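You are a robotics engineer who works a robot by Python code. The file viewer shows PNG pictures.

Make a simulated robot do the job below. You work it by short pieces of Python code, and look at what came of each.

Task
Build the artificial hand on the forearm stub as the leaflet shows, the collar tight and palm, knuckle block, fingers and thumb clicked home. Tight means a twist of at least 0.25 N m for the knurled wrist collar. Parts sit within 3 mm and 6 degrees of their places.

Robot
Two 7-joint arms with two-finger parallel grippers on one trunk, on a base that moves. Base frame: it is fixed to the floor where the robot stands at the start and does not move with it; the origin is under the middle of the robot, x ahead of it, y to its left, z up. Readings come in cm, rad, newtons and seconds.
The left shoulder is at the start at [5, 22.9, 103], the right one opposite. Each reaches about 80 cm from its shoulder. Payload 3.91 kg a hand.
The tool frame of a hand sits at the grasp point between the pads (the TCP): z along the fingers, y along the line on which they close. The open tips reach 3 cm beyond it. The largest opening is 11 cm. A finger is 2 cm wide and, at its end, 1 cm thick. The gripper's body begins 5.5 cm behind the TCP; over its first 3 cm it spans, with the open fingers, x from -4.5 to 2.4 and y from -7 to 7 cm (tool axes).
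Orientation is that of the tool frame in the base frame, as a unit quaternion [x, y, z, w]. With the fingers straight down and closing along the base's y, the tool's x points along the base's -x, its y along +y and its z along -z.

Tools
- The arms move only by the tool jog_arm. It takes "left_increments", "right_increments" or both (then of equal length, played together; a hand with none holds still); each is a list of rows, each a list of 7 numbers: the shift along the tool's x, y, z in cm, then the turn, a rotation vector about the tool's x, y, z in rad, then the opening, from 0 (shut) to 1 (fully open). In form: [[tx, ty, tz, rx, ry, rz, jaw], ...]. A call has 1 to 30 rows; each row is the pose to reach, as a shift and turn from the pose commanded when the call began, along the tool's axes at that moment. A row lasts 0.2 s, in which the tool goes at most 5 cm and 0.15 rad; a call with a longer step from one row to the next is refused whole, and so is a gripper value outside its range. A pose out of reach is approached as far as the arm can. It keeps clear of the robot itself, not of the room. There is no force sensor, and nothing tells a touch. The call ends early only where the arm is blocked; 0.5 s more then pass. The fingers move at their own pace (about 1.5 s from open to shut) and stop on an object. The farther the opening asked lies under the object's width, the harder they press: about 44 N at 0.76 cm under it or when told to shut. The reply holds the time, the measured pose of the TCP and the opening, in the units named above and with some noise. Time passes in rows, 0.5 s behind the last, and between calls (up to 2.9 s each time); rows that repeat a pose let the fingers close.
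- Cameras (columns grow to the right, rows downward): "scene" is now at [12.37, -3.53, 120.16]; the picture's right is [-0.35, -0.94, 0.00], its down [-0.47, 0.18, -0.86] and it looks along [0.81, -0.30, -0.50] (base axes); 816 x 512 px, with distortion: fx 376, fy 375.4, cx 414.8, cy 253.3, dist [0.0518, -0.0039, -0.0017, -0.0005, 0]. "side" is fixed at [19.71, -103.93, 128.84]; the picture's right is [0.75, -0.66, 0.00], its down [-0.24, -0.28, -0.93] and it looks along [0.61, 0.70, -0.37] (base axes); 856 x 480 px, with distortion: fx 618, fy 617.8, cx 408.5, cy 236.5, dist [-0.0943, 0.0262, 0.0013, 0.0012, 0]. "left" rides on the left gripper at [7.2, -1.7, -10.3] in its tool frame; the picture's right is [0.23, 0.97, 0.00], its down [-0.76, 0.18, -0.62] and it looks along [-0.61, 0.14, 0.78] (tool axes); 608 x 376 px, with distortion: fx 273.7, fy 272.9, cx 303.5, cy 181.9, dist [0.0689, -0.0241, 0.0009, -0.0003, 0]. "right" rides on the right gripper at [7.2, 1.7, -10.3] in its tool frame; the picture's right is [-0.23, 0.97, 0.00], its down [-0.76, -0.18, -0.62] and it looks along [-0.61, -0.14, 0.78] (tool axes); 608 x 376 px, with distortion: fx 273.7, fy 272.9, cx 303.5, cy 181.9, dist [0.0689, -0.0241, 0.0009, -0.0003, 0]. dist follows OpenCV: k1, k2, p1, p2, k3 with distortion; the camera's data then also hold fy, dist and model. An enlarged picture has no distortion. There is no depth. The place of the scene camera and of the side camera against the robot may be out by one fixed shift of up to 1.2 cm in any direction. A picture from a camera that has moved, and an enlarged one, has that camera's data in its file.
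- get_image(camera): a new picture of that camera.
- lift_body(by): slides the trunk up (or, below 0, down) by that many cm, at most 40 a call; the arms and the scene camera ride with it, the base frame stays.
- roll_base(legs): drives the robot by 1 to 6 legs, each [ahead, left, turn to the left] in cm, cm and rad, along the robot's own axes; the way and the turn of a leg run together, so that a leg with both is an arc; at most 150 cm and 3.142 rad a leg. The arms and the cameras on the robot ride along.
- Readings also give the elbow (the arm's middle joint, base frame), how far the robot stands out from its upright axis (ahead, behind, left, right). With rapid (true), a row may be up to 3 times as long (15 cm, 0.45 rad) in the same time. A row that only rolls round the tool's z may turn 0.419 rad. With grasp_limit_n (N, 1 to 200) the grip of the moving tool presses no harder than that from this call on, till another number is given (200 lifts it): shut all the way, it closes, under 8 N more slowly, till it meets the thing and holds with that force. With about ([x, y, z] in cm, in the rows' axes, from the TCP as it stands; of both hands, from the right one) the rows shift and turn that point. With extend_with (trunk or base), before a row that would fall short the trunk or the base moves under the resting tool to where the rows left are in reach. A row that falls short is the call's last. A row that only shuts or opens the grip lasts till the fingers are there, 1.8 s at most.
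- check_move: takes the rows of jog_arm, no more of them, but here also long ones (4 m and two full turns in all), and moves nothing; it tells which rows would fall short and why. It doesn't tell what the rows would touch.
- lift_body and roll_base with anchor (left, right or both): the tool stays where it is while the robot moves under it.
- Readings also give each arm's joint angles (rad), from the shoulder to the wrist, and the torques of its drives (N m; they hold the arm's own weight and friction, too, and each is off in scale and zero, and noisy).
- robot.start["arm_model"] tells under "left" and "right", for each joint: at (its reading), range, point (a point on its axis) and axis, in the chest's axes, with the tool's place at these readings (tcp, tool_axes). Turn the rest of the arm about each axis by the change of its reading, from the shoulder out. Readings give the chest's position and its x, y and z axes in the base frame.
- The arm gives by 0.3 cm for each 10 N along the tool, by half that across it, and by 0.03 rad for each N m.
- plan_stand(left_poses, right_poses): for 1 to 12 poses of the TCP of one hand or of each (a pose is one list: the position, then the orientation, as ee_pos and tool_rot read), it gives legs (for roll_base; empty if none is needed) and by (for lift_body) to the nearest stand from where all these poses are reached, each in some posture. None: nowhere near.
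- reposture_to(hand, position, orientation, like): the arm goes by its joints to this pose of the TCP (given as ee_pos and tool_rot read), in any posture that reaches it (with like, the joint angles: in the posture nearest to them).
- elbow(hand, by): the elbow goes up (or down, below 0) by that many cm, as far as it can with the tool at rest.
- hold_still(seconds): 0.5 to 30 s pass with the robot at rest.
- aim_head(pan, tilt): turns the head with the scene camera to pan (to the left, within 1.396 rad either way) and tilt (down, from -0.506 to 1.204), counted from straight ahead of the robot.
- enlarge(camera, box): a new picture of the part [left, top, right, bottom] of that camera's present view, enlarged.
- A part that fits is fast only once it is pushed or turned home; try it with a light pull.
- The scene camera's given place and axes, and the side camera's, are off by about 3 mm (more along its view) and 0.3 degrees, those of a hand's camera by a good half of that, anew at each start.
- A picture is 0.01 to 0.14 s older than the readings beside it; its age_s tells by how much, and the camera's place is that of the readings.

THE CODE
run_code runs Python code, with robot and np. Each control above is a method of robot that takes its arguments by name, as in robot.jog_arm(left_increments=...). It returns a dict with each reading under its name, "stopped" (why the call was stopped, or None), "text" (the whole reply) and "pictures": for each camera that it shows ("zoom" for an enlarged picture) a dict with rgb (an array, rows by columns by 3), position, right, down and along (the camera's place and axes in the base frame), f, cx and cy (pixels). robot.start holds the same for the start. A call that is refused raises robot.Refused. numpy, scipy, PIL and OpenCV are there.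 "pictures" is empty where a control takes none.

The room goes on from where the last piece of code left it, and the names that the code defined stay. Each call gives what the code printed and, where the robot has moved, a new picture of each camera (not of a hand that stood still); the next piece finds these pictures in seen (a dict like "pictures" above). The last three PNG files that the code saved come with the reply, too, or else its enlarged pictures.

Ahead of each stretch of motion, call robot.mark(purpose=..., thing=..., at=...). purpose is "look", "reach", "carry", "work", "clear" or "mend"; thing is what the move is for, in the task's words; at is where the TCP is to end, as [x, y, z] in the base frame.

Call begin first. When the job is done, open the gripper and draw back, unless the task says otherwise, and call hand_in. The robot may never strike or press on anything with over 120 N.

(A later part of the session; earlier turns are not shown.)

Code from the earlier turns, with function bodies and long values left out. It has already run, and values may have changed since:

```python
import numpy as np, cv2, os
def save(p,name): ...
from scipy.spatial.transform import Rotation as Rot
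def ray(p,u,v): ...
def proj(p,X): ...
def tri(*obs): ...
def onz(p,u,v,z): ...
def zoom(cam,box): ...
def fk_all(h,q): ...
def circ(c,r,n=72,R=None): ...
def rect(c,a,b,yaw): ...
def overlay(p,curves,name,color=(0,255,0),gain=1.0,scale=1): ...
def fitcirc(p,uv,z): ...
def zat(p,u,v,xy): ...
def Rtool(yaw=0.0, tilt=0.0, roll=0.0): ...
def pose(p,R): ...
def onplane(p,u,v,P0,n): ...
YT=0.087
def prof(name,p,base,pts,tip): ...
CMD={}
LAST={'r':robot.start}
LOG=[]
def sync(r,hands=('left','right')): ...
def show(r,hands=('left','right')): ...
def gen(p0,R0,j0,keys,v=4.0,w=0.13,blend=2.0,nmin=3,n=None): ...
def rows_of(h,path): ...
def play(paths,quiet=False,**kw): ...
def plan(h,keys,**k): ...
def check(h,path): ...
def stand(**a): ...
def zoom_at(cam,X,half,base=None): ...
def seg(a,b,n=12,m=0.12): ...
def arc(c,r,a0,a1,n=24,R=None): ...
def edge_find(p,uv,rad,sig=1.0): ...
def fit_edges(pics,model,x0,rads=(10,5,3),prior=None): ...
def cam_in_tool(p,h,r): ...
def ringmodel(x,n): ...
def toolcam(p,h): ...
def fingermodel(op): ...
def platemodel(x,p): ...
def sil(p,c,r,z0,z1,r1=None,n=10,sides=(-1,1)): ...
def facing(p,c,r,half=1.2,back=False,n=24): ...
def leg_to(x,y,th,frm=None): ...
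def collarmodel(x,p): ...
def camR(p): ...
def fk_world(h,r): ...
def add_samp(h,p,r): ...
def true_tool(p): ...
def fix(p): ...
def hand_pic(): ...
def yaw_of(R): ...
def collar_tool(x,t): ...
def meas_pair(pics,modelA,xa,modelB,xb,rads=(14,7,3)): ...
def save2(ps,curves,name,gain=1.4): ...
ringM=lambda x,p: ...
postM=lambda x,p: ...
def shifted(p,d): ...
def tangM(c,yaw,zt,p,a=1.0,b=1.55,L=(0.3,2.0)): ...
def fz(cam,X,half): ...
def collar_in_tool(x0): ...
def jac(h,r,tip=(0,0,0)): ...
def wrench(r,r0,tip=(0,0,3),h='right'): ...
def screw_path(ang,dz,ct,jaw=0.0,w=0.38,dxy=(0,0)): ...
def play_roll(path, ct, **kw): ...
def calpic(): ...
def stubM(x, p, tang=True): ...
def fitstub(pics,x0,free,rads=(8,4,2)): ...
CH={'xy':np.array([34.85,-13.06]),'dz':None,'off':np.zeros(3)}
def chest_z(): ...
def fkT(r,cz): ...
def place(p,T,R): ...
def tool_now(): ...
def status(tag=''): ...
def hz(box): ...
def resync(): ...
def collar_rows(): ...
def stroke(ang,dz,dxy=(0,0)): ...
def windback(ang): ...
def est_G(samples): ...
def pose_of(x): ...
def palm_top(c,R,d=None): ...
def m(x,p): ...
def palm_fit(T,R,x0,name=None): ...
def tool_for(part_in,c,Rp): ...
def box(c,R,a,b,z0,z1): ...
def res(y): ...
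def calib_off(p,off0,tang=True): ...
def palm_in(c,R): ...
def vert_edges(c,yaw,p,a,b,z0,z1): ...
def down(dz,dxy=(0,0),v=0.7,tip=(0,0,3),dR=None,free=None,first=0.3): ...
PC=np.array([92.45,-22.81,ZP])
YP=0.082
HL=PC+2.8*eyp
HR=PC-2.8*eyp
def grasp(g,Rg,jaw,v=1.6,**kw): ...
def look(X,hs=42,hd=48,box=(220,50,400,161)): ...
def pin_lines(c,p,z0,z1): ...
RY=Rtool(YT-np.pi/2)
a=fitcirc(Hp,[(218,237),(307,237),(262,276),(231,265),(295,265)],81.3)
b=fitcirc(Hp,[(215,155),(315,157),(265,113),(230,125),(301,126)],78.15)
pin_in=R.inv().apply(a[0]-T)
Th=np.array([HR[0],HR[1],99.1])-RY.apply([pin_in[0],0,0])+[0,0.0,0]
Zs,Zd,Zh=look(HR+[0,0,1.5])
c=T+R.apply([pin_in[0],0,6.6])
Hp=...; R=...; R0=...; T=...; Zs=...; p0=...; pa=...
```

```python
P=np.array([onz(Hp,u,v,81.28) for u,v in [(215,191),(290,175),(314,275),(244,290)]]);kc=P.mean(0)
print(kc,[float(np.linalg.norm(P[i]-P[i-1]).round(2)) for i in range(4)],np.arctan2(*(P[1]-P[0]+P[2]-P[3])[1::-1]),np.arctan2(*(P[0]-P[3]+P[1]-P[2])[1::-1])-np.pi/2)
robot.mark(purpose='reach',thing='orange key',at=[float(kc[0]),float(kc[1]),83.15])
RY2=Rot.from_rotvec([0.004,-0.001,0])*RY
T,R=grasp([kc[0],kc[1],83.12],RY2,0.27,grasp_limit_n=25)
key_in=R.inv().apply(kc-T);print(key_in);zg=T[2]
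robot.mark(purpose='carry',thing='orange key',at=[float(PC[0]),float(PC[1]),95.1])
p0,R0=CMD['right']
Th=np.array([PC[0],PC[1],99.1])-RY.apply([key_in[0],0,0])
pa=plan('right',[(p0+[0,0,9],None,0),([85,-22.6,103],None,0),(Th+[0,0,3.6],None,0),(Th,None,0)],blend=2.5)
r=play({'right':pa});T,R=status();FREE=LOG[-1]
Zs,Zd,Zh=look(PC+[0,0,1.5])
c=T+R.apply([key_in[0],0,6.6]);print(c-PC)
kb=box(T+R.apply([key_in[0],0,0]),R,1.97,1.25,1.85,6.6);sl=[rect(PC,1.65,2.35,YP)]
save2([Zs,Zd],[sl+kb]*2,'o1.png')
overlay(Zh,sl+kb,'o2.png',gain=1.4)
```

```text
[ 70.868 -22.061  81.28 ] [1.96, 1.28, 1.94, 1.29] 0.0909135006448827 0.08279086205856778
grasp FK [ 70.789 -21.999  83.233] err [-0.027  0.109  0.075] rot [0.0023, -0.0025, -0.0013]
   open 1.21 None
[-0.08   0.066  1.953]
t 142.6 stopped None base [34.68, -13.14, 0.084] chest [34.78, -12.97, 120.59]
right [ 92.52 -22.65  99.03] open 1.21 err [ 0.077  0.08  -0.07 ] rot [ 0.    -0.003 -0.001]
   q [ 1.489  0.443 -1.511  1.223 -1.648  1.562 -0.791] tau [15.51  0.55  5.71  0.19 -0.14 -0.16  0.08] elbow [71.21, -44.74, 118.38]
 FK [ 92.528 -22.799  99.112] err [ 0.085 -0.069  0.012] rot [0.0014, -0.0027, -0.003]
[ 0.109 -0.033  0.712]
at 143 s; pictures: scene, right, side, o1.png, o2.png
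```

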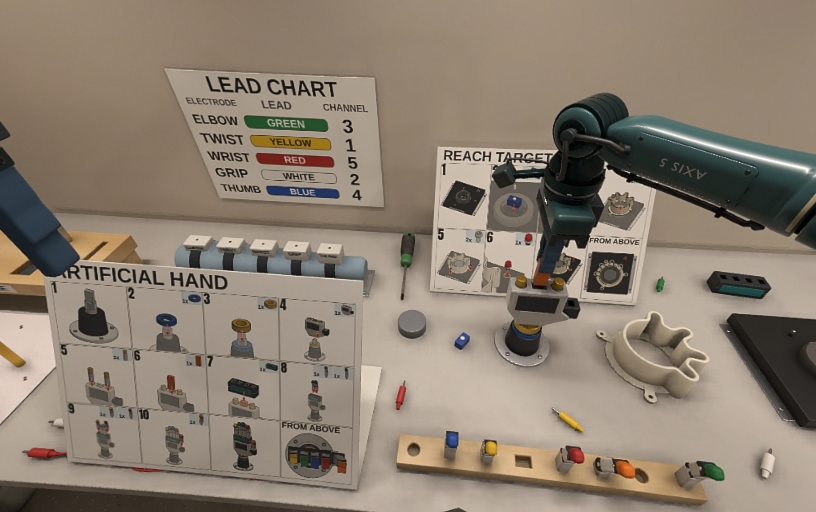

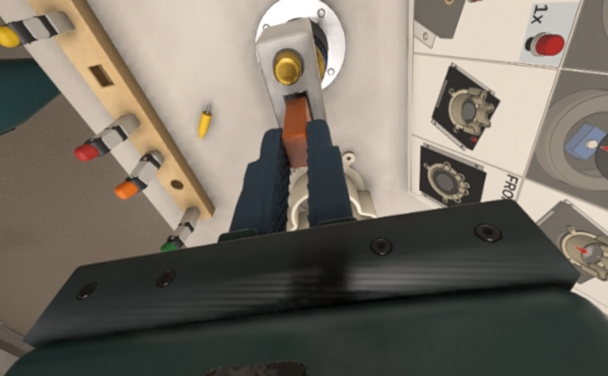

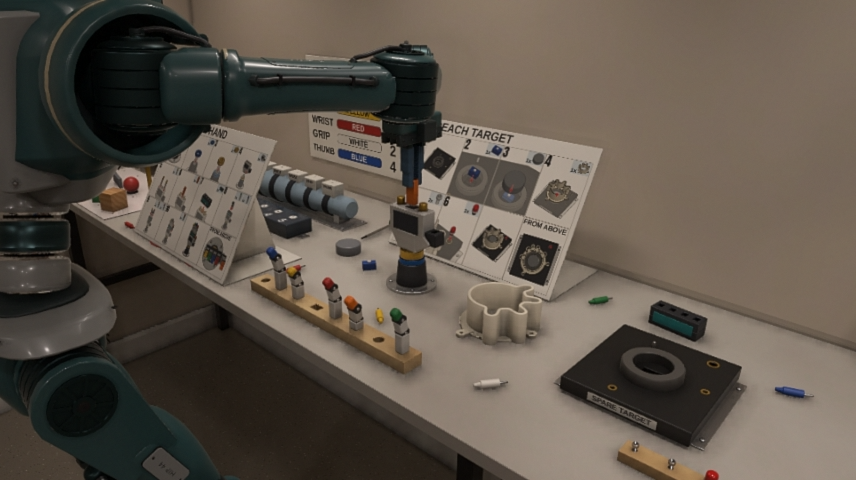

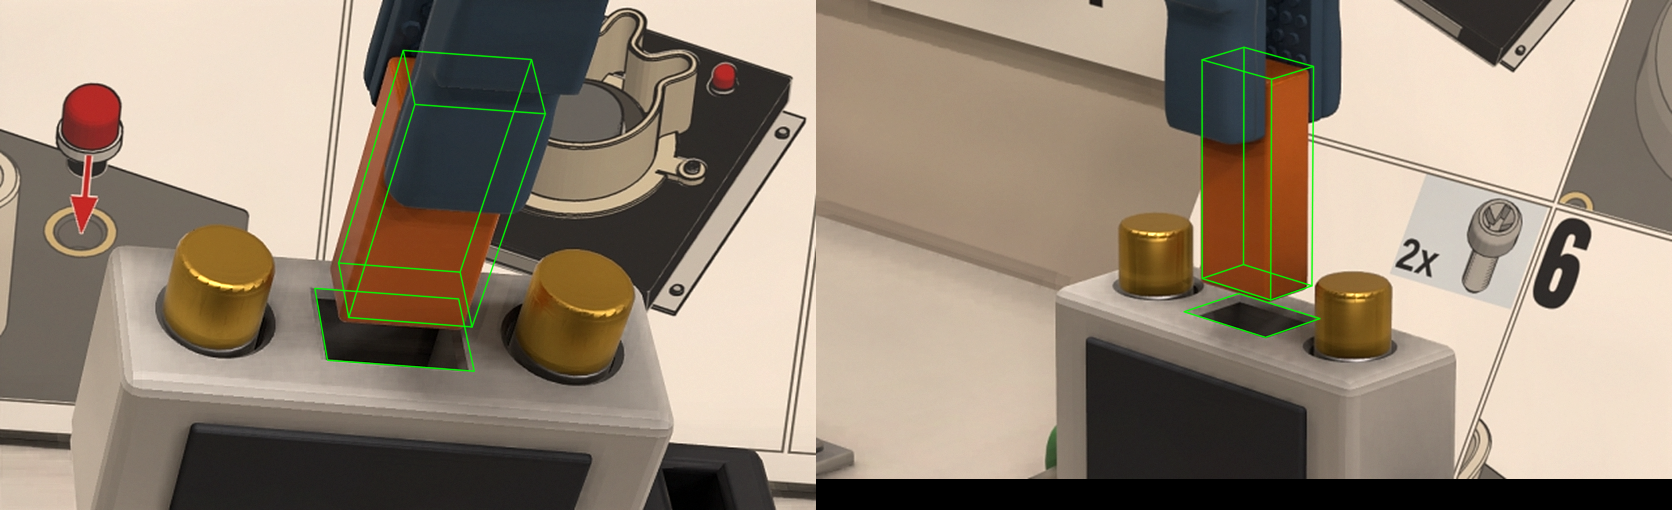

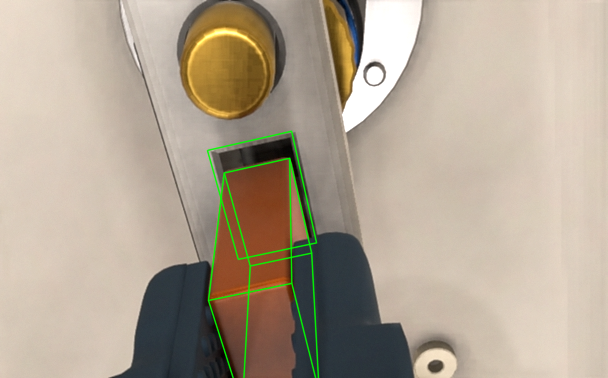

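```python
T,R,F=down(1.4,(-0.08,-0.02),v=0.7,tip=(0,0,6.6))
if F[2]<5:
    T,R,F=down(2.65,v=0.9,tip=(0,0,6.6))
if T[2]<95.35:
    robot.mark(purpose='clear',thing='orange key',at=[float(PC[0]),float(PC[1]),100])
    p0,R0=CMD['right']
    r=play({'right':[(p0,R0,0.3)]},quiet=True)
    robot.mark(purpose='reach',thing='knuckle block',at=[114.2,-66.2,79.5])
    pa=plan('right',[(p0+[0,0,6],None,0.3),([79,-61,107],Rtool(-0.03-np.pi/2-0.5),0.55)],blend=4)
    check('right',pa)
    r=play({'right':pa});T,R=status()
    Zs=fz('scene',PC+[0,0,1.0],42);Zd=fz('side',PC+[0,0,0.0],55)
print(stand(right_poses=[pose([114.2,-66.2,79.5],Rtool(-1.6)),pose([114.2,-66.2,95],Rtool(-1.6))]))
```

```text
down 1.40 FK [ 92.343 -22.739  97.737] err [-0.02   0.01   0.037] rot [0.0011, -0.006, -0.0048]
    F [ 2.294 -0.097  0.495] M [-0.001  0.013 -0.002] open 1.21 None
down 2.65 FK [ 92.369 -22.783  95.073] err [ 0.006 -0.033  0.023] rot [0.0015, -0.0056, -0.0044]
    F [ 2.927 -0.307  1.516] M [ 0.035 -0.008 -0.1  ] open 1.21 None
right 14 rows: every row is in reach
t 149.0 stopped None base [34.68, -13.14, 0.084] chest [34.9, -13.08, 120.93]
right [ 78.96 -60.73 107.02] open 5.96 err [-0.04  0.27  0.02] rot [-0.001 -0.003 -0.005]
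   q [ 1.531  1.468 -1.368  1.607 -1.569  1.733 -0.81 ] tau [ 7.83  0.77  6.38  0.01 -0.1  -0.02  0.05] elbow [49.9, -65.56, 121.35]
 FK [ 78.872 -60.877 107.027] err [-0.128  0.123  0.027] rot [0.0001, -0.0008, -0.0061]
(np.float64(45.3), np.float64(-49.9), 0.61, 'by', -10.0, 'edge dist', np.float64(20.6))
at 149 s; pictures: scene, right, side, 400_zoom.png, 402_zoom.png
```

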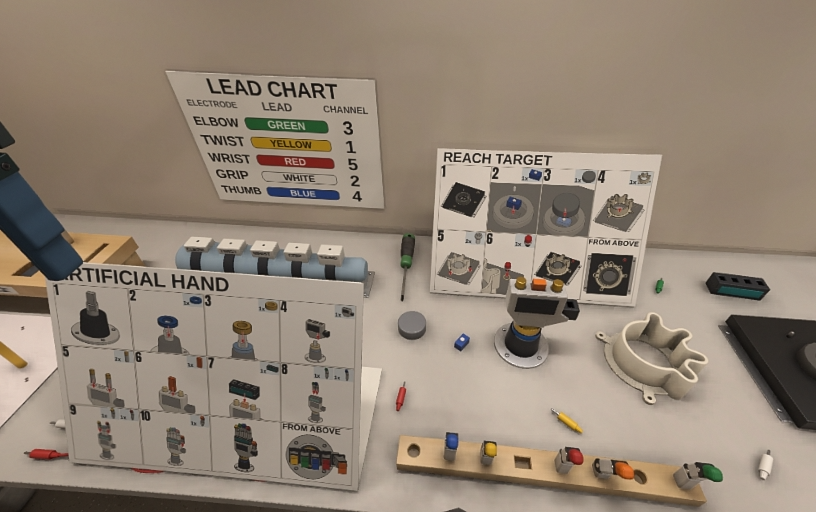

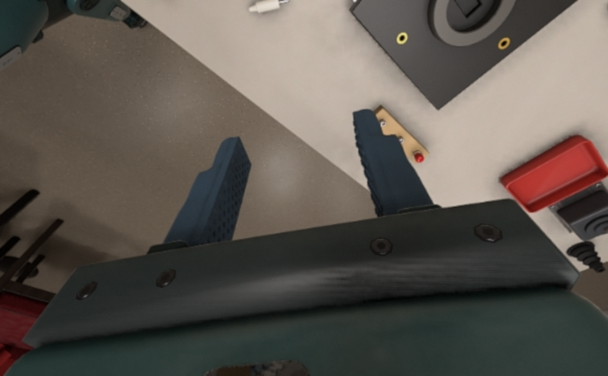

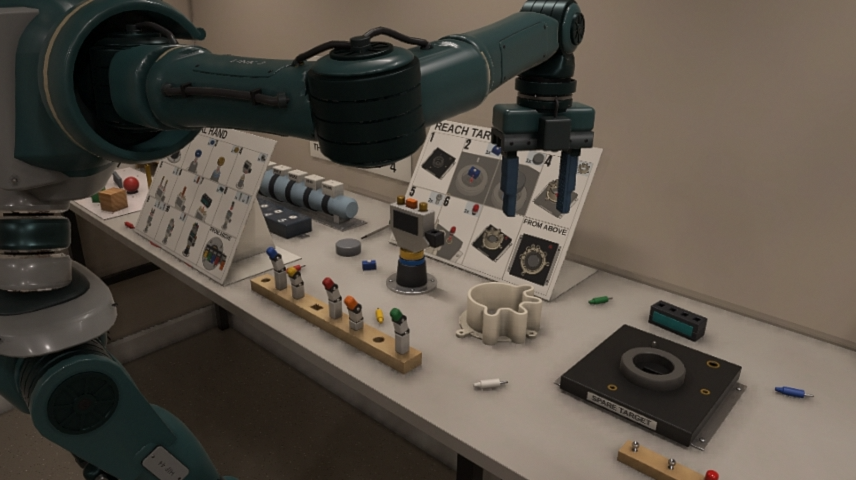

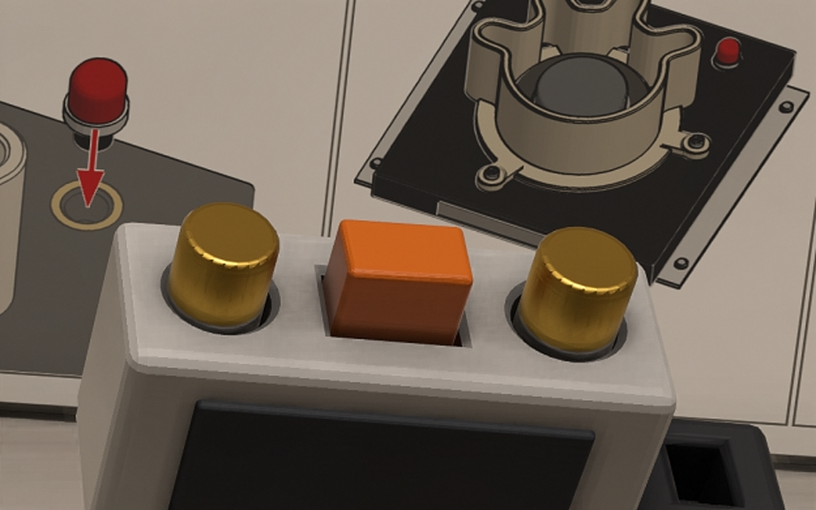

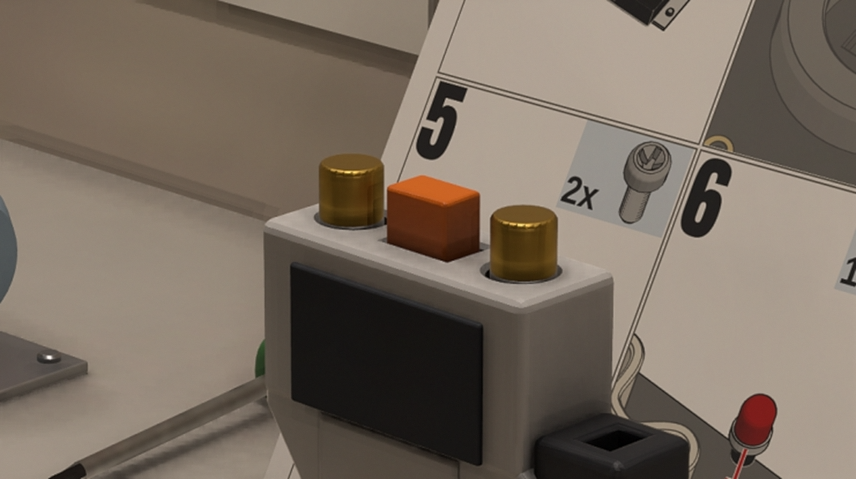

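```python
def base_est():
    r=LAST['r'];b=r['robot x, y, heading'];c=r['chest position'];s=robot.get_image(camera='scene')['pictures']['scene']
    C=np.array(r['chest axes']).T
    return s['position'],C
sp,C=base_est();HEADV=C.T@(sp-np.r_[CH['xy'],sp[2]-15.25]);print(HEADV)
def rebase(r):
    """after a base move: chest place from the head camera; carry the commanded pose along"""
    LAST['r']=r;sp,C=base_est();c=sp-C@HEADV;CH['xy']=c[:2];print('chest',c,'read',r['chest position'],r['robot x, y, heading'],r['stopped'])
    resync();sync(r,('left',))
robot.mark(purpose='reach',thing='knuckle block',at=[114.2,-66.2,79.5])
r=robot.lift_body(by=-12);LAST['r']=r
lg=leg_to(45,-35,0.6);print(lg)
r=robot.roll_base(legs=[lg]);rebase(r);show(r)
RK=Rtool(-0.03-np.pi/2)
pa=plan('right',[([114.2,-66.2,91],RK,0.55),([114.2,-66.2,84.5],None,0.55)],blend=4)
check('right',pa)
```

```text
[12.183  0.927 15.251]
[2.347107317899755, -24.341745165060136, 0.516]
chest [ 45.169 -34.937 108.567] read [45.18, -34.89, 108.52] [45.23, -34.67, 0.597] None
t 153.8 stopped None base [45.23, -34.67, 0.597] chest [45.18, -34.89, 108.52]
left [ 51.58   8.37 108.6 ] open 8.72 err [0. 0. 0.] rot [0. 0. 0.]
   q [ 2.402  1.328 -1.766  2.15  -1.047  1.963 -2.229] tau [ 6.11 -6.73  4.82 -2.76 -0.02 -0.05 -0.2 ] elbow [25.09, 14.92, 115.19]
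right [107.03 -54.69  95.03] open 5.96 err [-0.109 -0.045 -0.06 ] rot [-0.002 -0.001 -0.003]
   q [ 1.637  1.464 -1.471  1.604 -1.56   1.733 -0.812] tau [ 7.54 -0.32  6.22 -0.11 -0.07 -0.13  0.07] elbow [84.13, -73.13, 109.17]
right 8 rows: every row is in reach
at 154 s; pictures: scene, right, left, side
```

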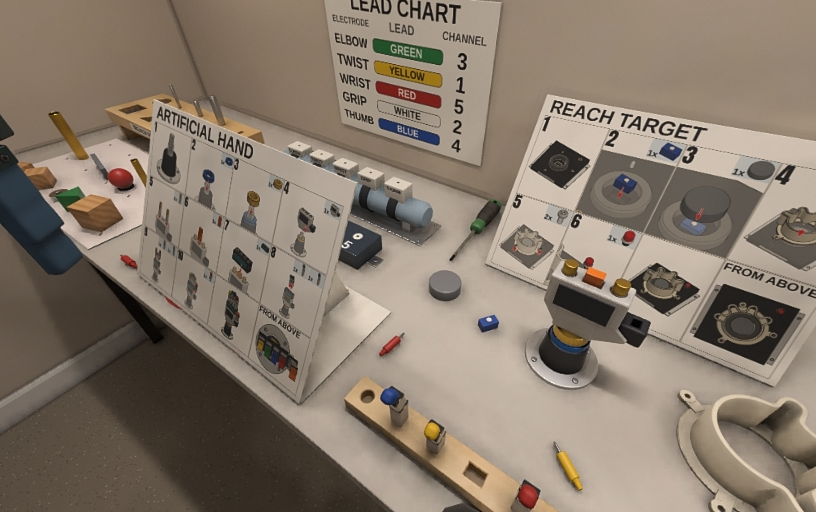

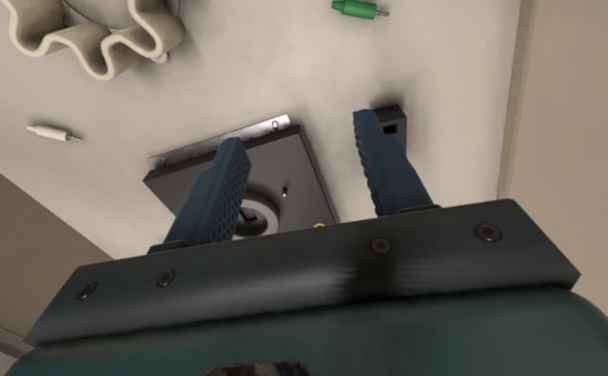

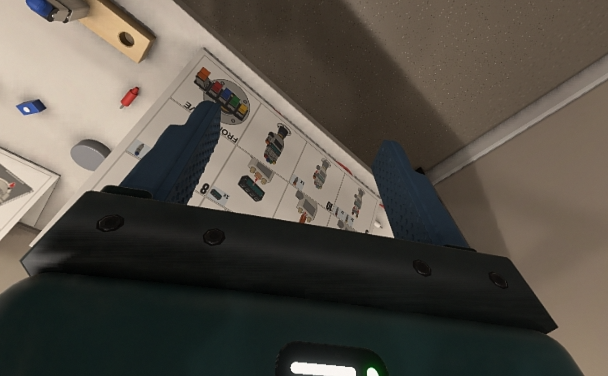

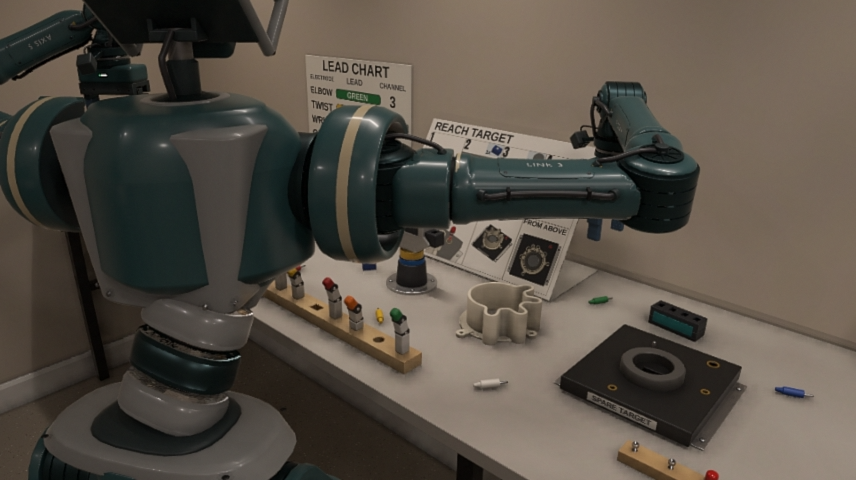

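```python
robot.mark(purpose='reach',thing='knuckle block',at=[114.2,-66.2,79.5])
r=play({'right':pa});T,R=status()
Hk=hz([170,25,440,192])
Zk=fz('side',[114.2,-66.2,79],50)
```

```text
t 155.9 stopped None base [45.24, -34.69, 0.597] chest [45.21, -34.91, 108.52]
right [114.14 -66.38  84.32] open 5.96 err [-0.06 -0.18 -0.18] rot [ 0.003  0.003 -0.004]
   q [ 1.393  1.417 -1.534  1.082 -1.525  1.435 -1.272] tau [ 7.39  2.93  5.52 -0.15 -0.07 -0.11  0.08] elbow [84.89, -72.25, 107.42]
 FK [114.127 -66.287  84.48 ] err [-0.073 -0.087 -0.02 ] rot [0.0041, 0.0008, -0.0052]
at 156 s; pictures: scene, right, side, 415_zoom.png, 417_zoom.png
```

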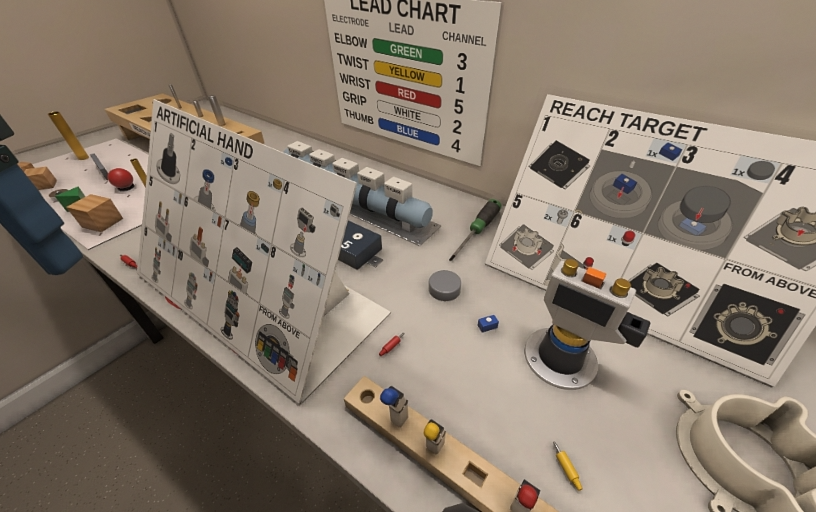

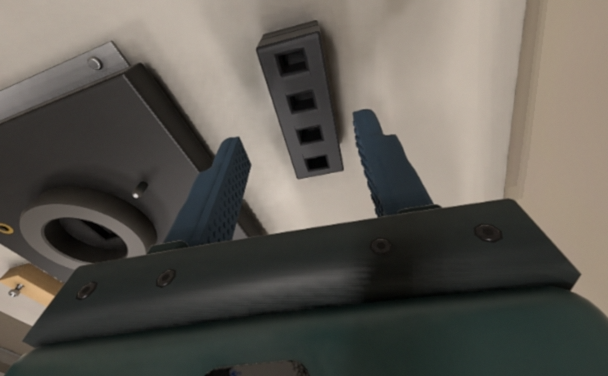

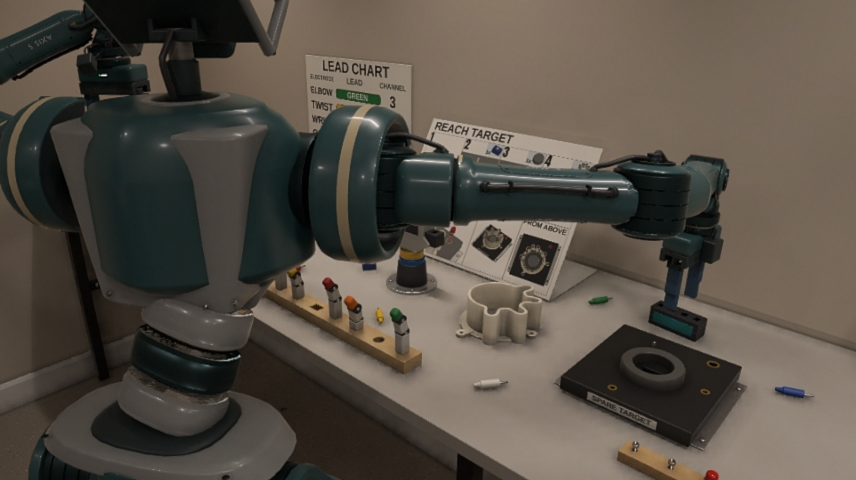

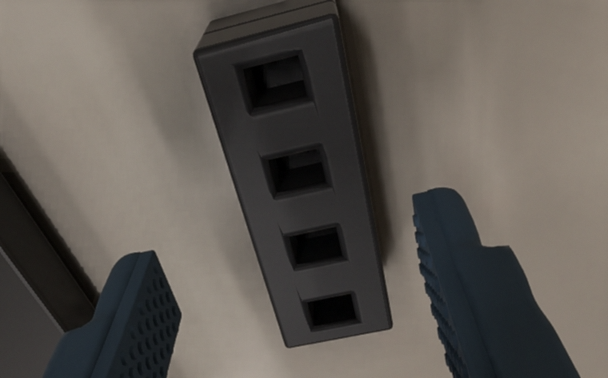

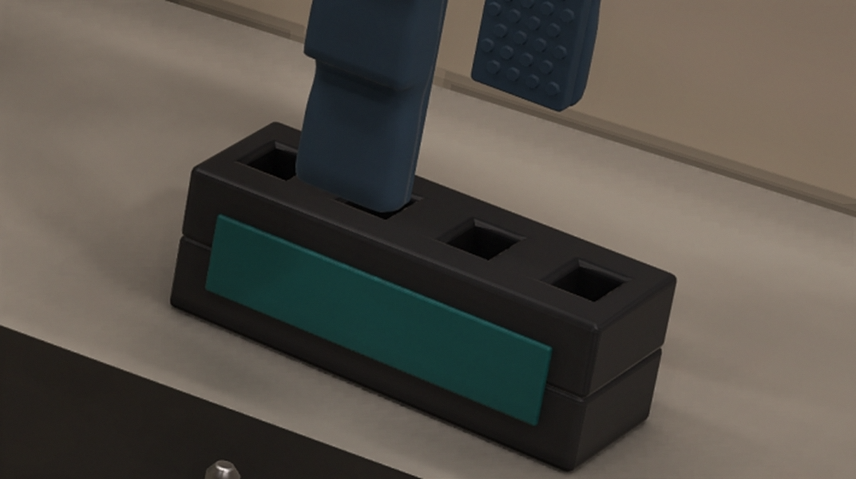

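```python
for zk in (79.3,79.45):
    P=np.array([onz(Hk,u,v,zk-0.05) for u,v in [(191,51),(339,14),(395,329),(285,350)]]);print(P.mean(0),[float(np.linalg.norm(P[i]-P[i-1]).round(2)) for i in range(4)],np.arctan2(*(P[0]-P[3]+P[1]-P[2])[1::-1])-np.pi/2)
    for q in ([(234,65),(301,49),(315,100),(249,116)],[(259,157),(321,143),(333,187),(272,202)],[(282,235),(339,223),(348,260),(293,271)],[(301,301),(354,290),(361,322),(310,333)]):
        Q=np.array([onz(Hk,u,v,zk) for u,v in q]);print('   ',Q.mean(0),[float(np.linalg.norm(Q[i]-Q[i-1]).round(2)) for i in range(4)])
print(tri((Hk,336,311),(Zk,583,278)),tri((Hk,315,247),(Zk,481,237)))
print([onz(Hk,u,v,79.25) for u,v in [(243,70),(298,57),(309,97),(254,110)]])
```

```text
[114.615 -66.215  79.25 ] [8.84, 3.42, 8.79, 3.46] -0.031134768195466567
    [114.69  -62.884  79.3  ] [1.18, 1.57, 1.16, 1.63]
    [114.603 -65.107  79.3  ] [1.24, 1.59, 1.19, 1.64]
    [114.553 -67.312  79.3  ] [1.17, 1.58, 1.17, 1.58]
    [114.487 -69.514  79.3  ] [1.2, 1.58, 1.17, 1.59]
[114.632 -66.145  79.4  ] [8.76, 3.38, 8.7, 3.42] -0.031134768195467233
    [114.706 -62.847  79.45 ] [1.17, 1.56, 1.15, 1.61]
    [114.621 -65.048  79.45 ] [1.23, 1.57, 1.18, 1.63]
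    [114.571 -67.231  79.45 ] [1.16, 1.56, 1.16, 1.57]
    [114.506 -69.412  79.45 ] [1.19, 1.57, 1.16, 1.57]
(array([114.576, -69.372,  79.337]), [0.12, 0.12]) (array([114.534, -67.214,  79.36 ]), [0.04, 0.04])
[array([114.059, -62.43 ,  79.25 ]), array([115.36, -62.49,  79.25]), array([115.383, -63.406,  79.25 ]), array([114.032, -63.355,  79.25 ])]
at 156 s; pictures: none, as the robot has not moved
```

```python
kc=np.array([114.61,-66.18,79.35])
robot.mark(purpose='reach',thing='knuckle block',at=[114.55,-66.18,79.65])
RK2=Rot.from_rotvec([-0.003,0,0.004])*Rtool(-0.031-np.pi/2)
T,R=grasp([114.55,-66.18,79.65],RK2,0.48,grasp_limit_n=200)
Hk2=hz([170,45,450,218])
print(R.inv().apply(kc-T))
```

```text
grasp FK [114.488 -66.17   79.637] err [-0.113 -0.05  -0.027] rot [-0.0016, -0.0023, -0.0008]
   open 3.37 None
[-0.006  0.121  0.288]
at 158 s; pictures: scene, right, side, 423_zoom.png
```

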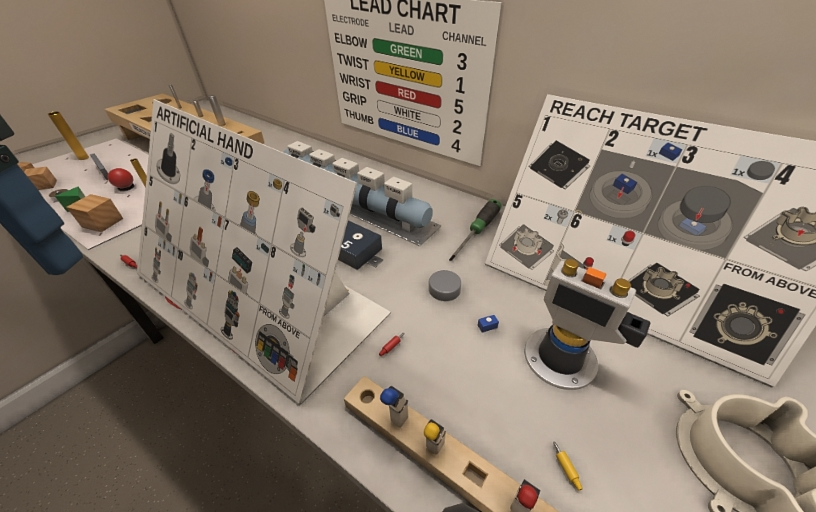

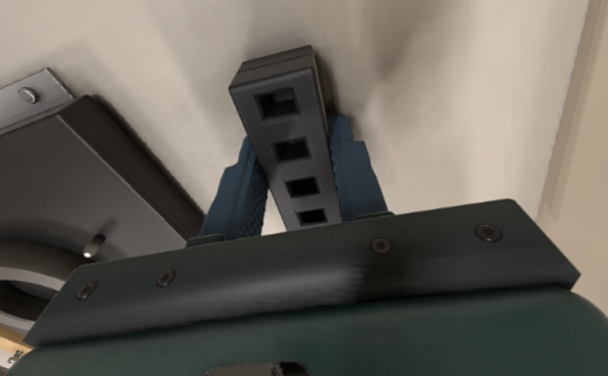

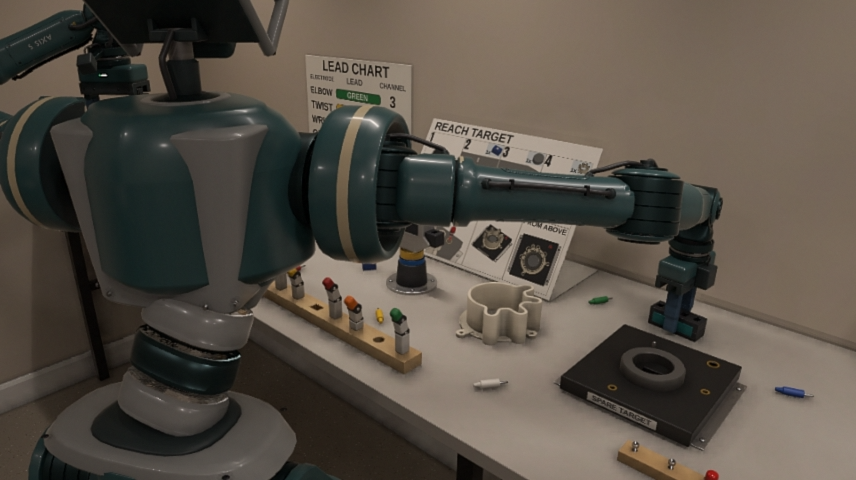

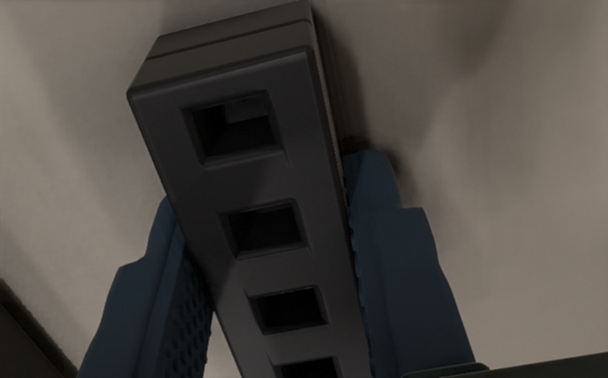

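```python
def socket_fit(H,T,R,quads,z):
    t=dict(H);out=[]
    for q in quads:
        out.append(np.mean([R.inv().apply(onz(H,u,v,z)-T) for u,v in q],0))
    return np.array(out)
so=socket_fit(Hk2,T,R,[[(181,107),(267,89),(284,149),(202,167)],[(219,214),(295,198),(309,244),(234,260)],[(248,298),(318,284),(329,322),(262,335)]],79.35);print(so)
KN_in=np.array([so[:,0].mean()-1.1,so[:,1].mean(),0.288]);print(KN_in)
robot.mark(purpose='carry',thing='knuckle block',at=[92.4,-22.8,95.4])
p0,R0=CMD['right']
pa=plan('right',[(p0+[0,0,7],None,0),([108,-54,93],Rtool(-1.3),0)],blend=4)
r=play({'right':pa})
lg=leg_to(34.85,-13.06,0.086,frm=(*CH['xy'],0.597));print(lg)
r=robot.roll_base(legs=[lg]);print(r['stopped'])
r=robot.lift_body(by=10.5);rebase(r);show(r,('right',))
```

```text
[[ 3.254 -0.022  0.272]
 [ 1.056 -0.02   0.282]
 [-1.139 -0.007  0.292]]
[-0.043 -0.016  0.288]
t 160.2 stopped None base [45.25, -34.69, 0.597] chest [45.21, -35.01, 108.98]
right [108.09 -53.99  92.8 ] open 3.36 err [ 0.09  0.01 -0.2 ] rot [-0.004 -0.002 -0.004]
   q [ 1.489  1.436 -1.386  1.573 -1.583  1.674 -1.103] tau [ 8.2   1.63  6.49  0.04 -0.03 -0.17  0.03] elbow [84.56, -72.48, 108.9]
[-2.423185297054131, 24.333103455931187, -0.511]
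None
chest [ 34.875 -13.147 119.611] read [34.85, -13.03, 119.55] [34.98, -13.15, 0.09] None
t 164.8 stopped None base [34.98, -13.15, 0.09] chest [34.85, -13.03, 119.55]
right [ 80.22 -60.76 103.34] open 3.36 err [ 0.014 -0.028  0.086] rot [ 0.001 -0.001  0.003]
   q [ 1.464  1.438 -1.367  1.573 -1.587  1.669 -1.101] tau [ 8.37  1.88  6.76  0.07  0.01 -0.02  0.06] elbow [50.57, -65.11, 119.59]
at 165 s; pictures: scene, right, left, side
```

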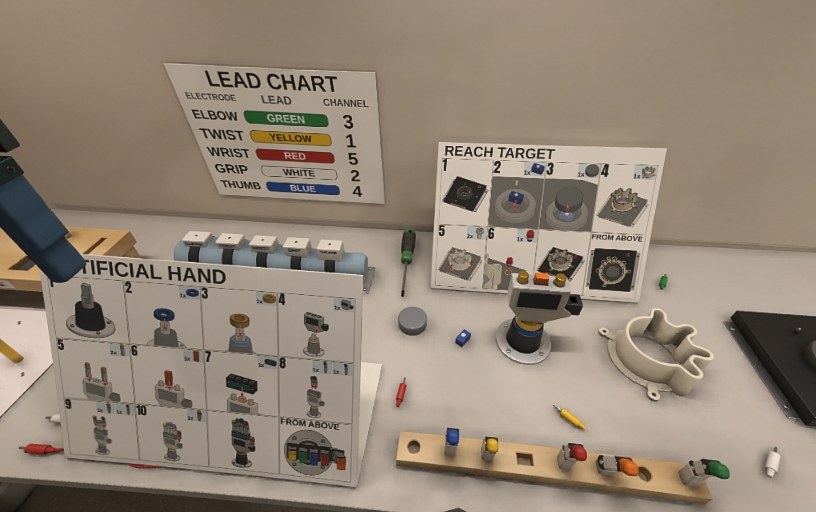

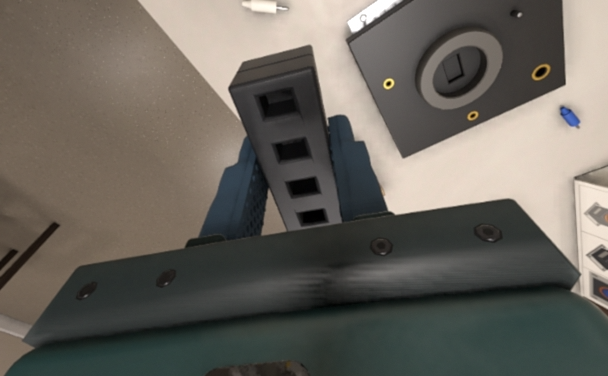

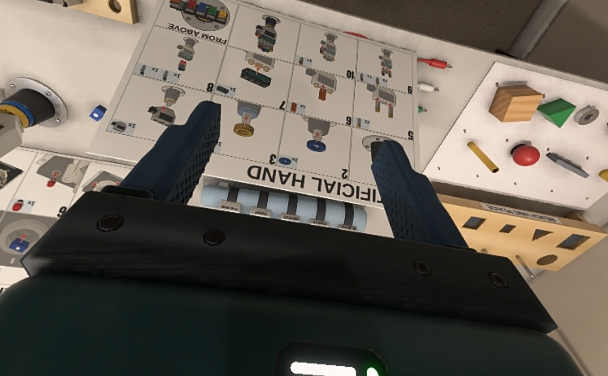

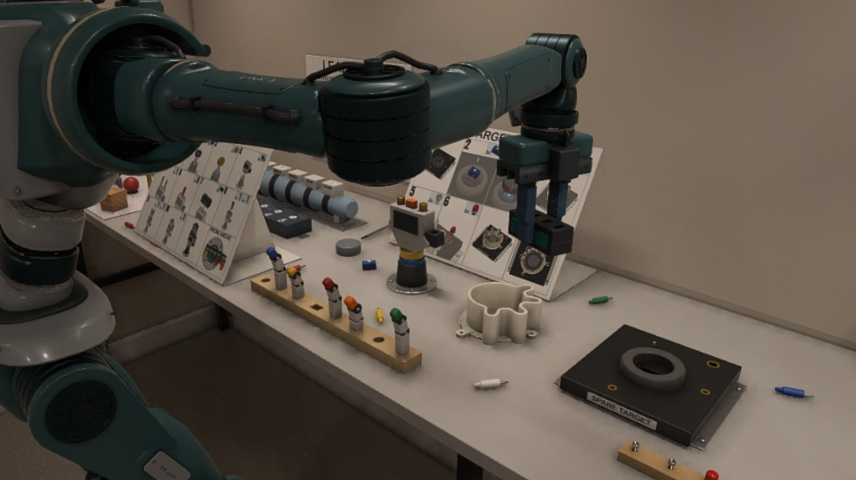

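```python
Zs0=fz('scene',PC+[0,0,1.0],42)
RYp=Rot.from_rotvec([0.001,0,0.002])*Rtool(0.087-np.pi/2)
Th=np.array([PC[0],PC[1],97.35])-RYp.apply([KN_in[0],KN_in[1]+0.04,0])
robot.mark(purpose='carry',thing='knuckle block',at=[float(Th[0]),float(Th[1]),95.4])
pa=plan('right',[(Th+[-0.5,-2,5],RYp,0),(Th+[0,0,2.5],None,0),(Th,None,0)],blend=2.0)
r=play({'right':pa});T,R=status();FREE=LOG[-1]
Zs,Zd,Zh=look(PC+[0,0,2.0],50,58,(170,0,450,173))
kb=box(T+R.apply([KN_in[0],KN_in[1],0]),R,8.7,3.3,0.288,3.6)
print(T+R.apply([KN_in[0],KN_in[1],3.6])-PC)
pb=[rect(PC,3.3,8.6,0.087),circ(HL+[0,0,1.43],0.76),circ(HR+[0,0,1.43],0.76)]
save2([Zs0],[pb],'o3.png')
save2([Zs,Zd],[pb+kb]*2,'o1.png',gain=1.6)
```

```text
t 167.8 stopped None base [34.98, -13.15, 0.09] chest [34.85, -13.2, 119.39]
right [ 92.32 -22.8   97.45] open 3.36 err [-0.103 -0.031  0.1  ] rot [ 0.003 -0.004  0.   ]
   q [ 1.442  0.447 -1.449  1.237 -1.703  1.588 -0.789] tau [15.68  0.56  5.84  0.68 -0.12 -0.17  0.09] elbow [71.61, -44.32, 116.26]
 FK [ 92.359 -22.781  97.46 ] err [-0.063 -0.012  0.11 ] rot [0.0034, -0.0048, -0.0003]
[-0.086  0.     2.06 ]
at 168 s; pictures: scene, right, side, o3.png, o1.png
```

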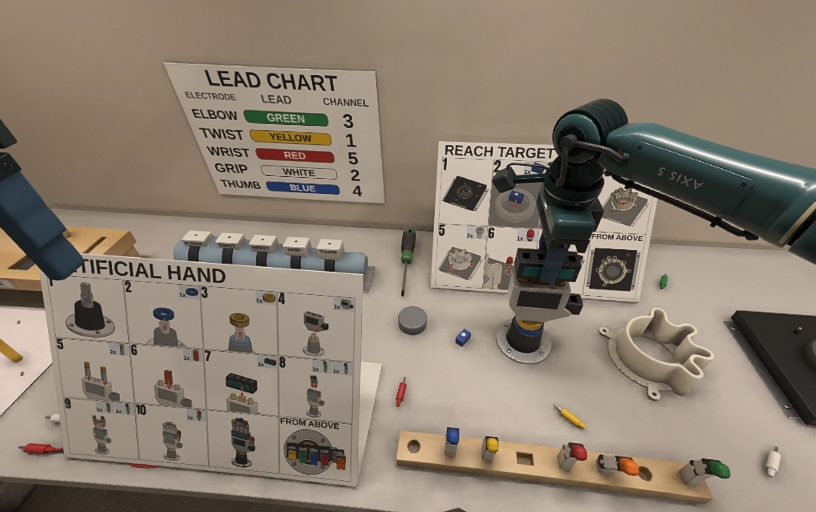

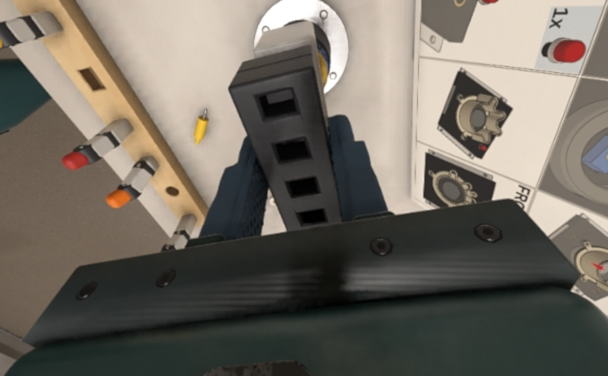

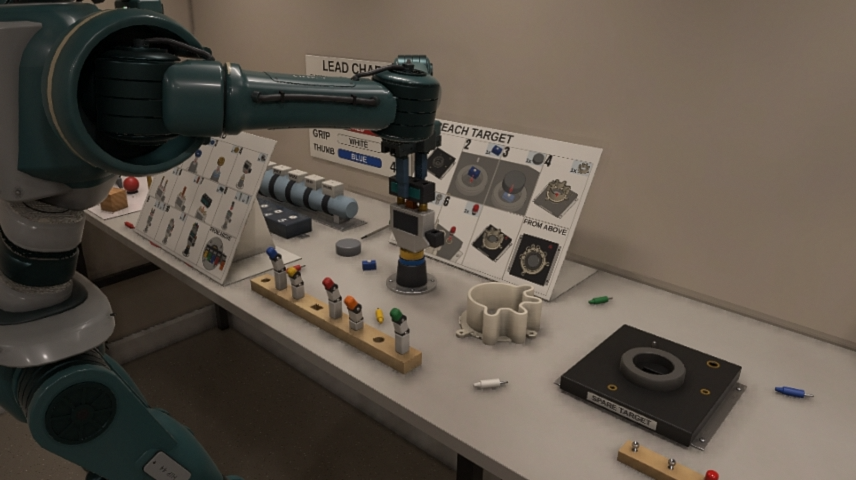

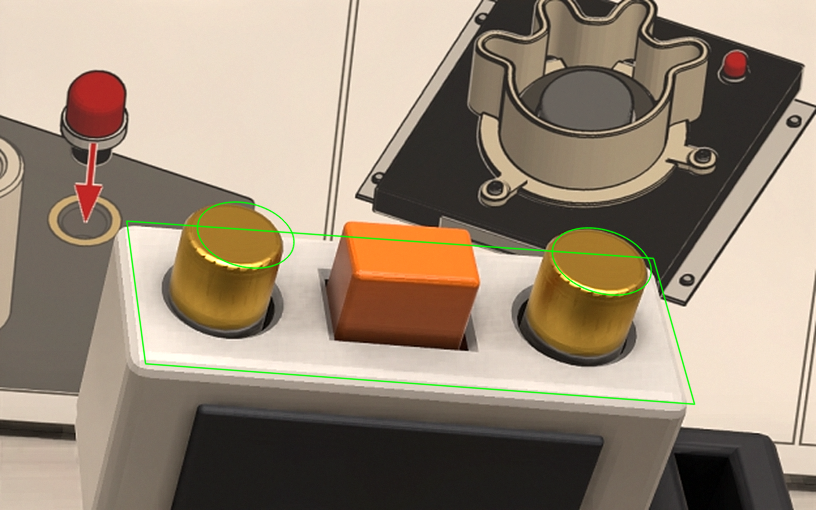

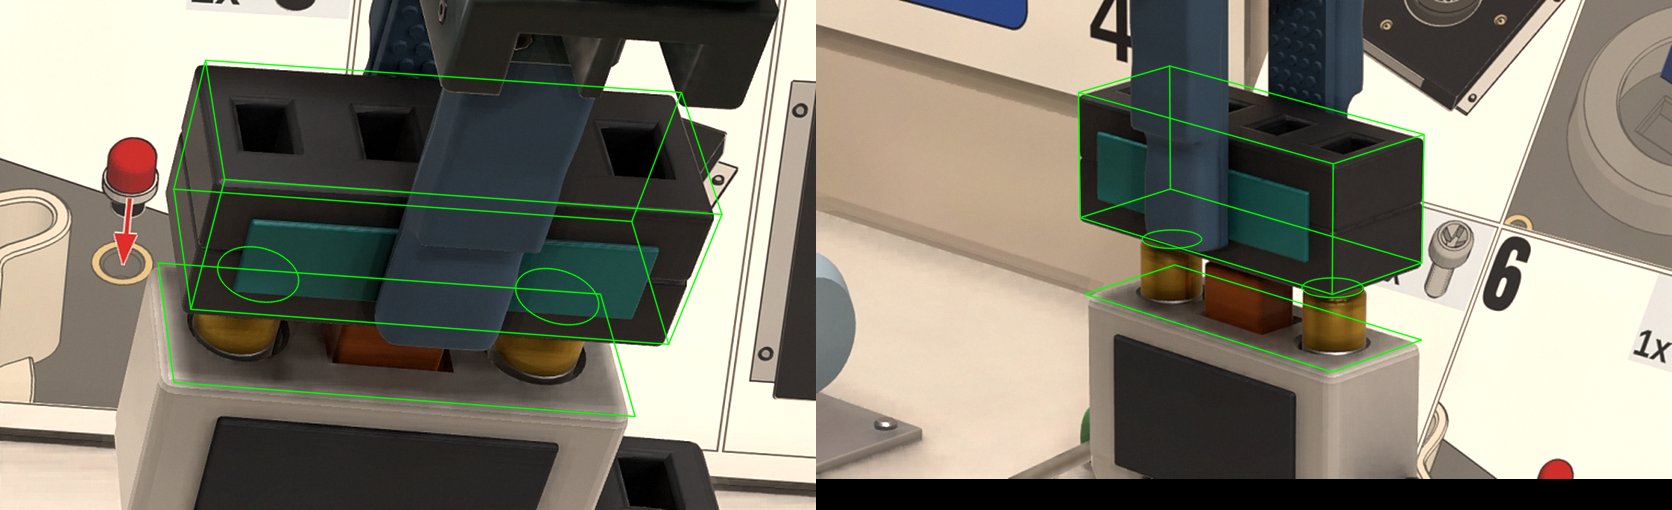

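```python
T,R,F=down(1.3,(0.08,0.0),v=0.5,tip=(0,0,3.6),dR=Rot.from_rotvec([-0.003,0.003,0]))
if F[2]<7:
    robot.mark(purpose='work',thing='knuckle block',at=[float(Th[0]),float(Th[1]),95.4])
    T,R,F=down(1.55,v=0.5,tip=(0,0,3.6))
Zd=fz('side',PC+[0,0,1.0],50)
```

```text
down 1.30 FK [ 92.442 -22.788  96.252] err [-0.061 -0.019  0.202] rot [0.0042, 0.001, -0.0014]
    F [0.004 0.082 0.697] M [-0.032 -0.007  0.012] open 3.36 None
down 1.55 FK [ 92.652 -22.787  95.588] err [ 0.149 -0.018  1.088] rot [-0.0017, -0.0049, -0.0013]
    F [-2.31  -2.102 15.219] M [-0.004 -0.049 -0.043] open 3.36 None
at 170 s; pictures: scene, right, side, 447_zoom.png
```

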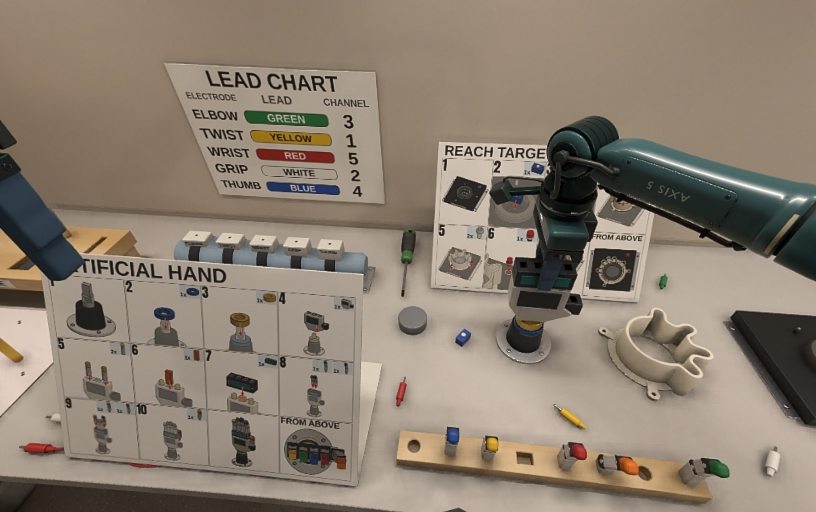

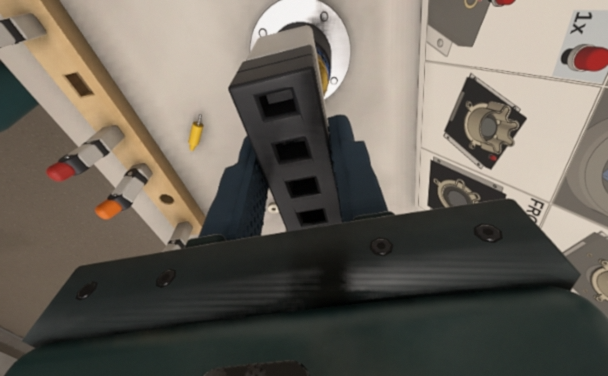

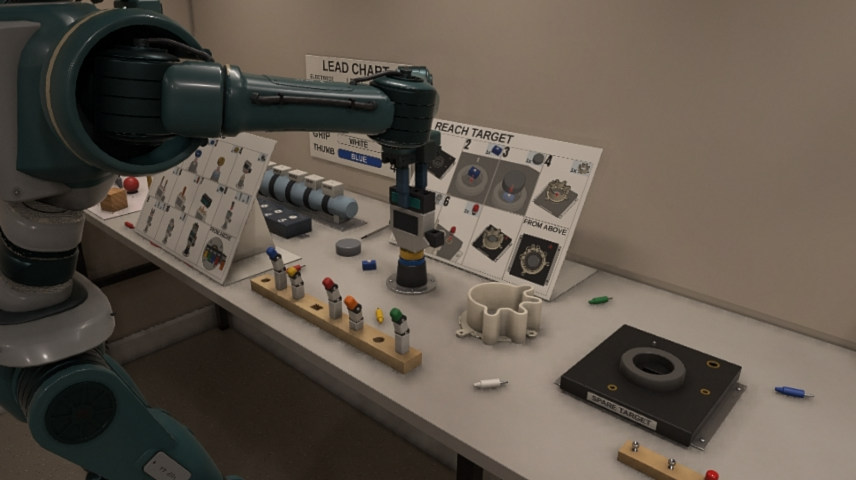

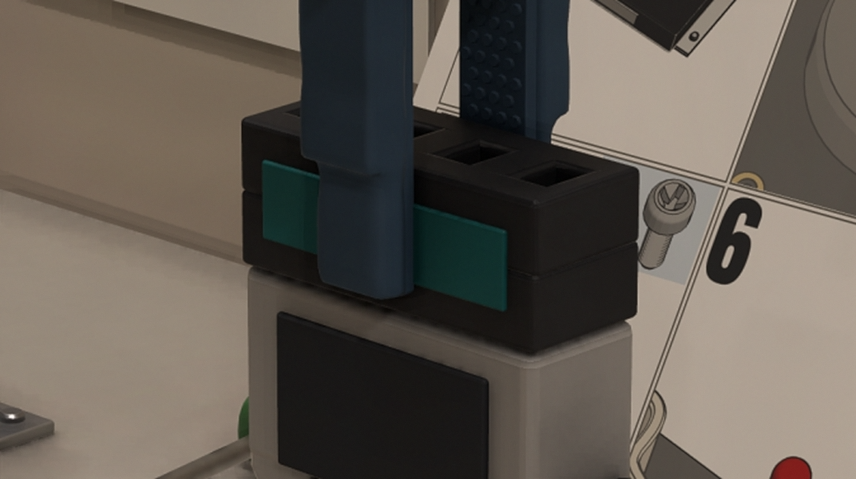

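```python
T,R,F=down(-1.35,v=0.6,tip=(0,0,3.6))
Zd2=fz('side',PC+[0,0,1.0],50)
```

```text
down -1.35 FK [ 92.391 -22.744  95.48 ] err [-0.111  0.025 -0.37 ] rot [-0.0022, -0.0036, 0.0008]
    F [  1.209   1.429 -10.609] M [-0.053 -0.015 -0.006] open 3.36 None
at 172 s; pictures: scene, side, 452_zoom.png
```

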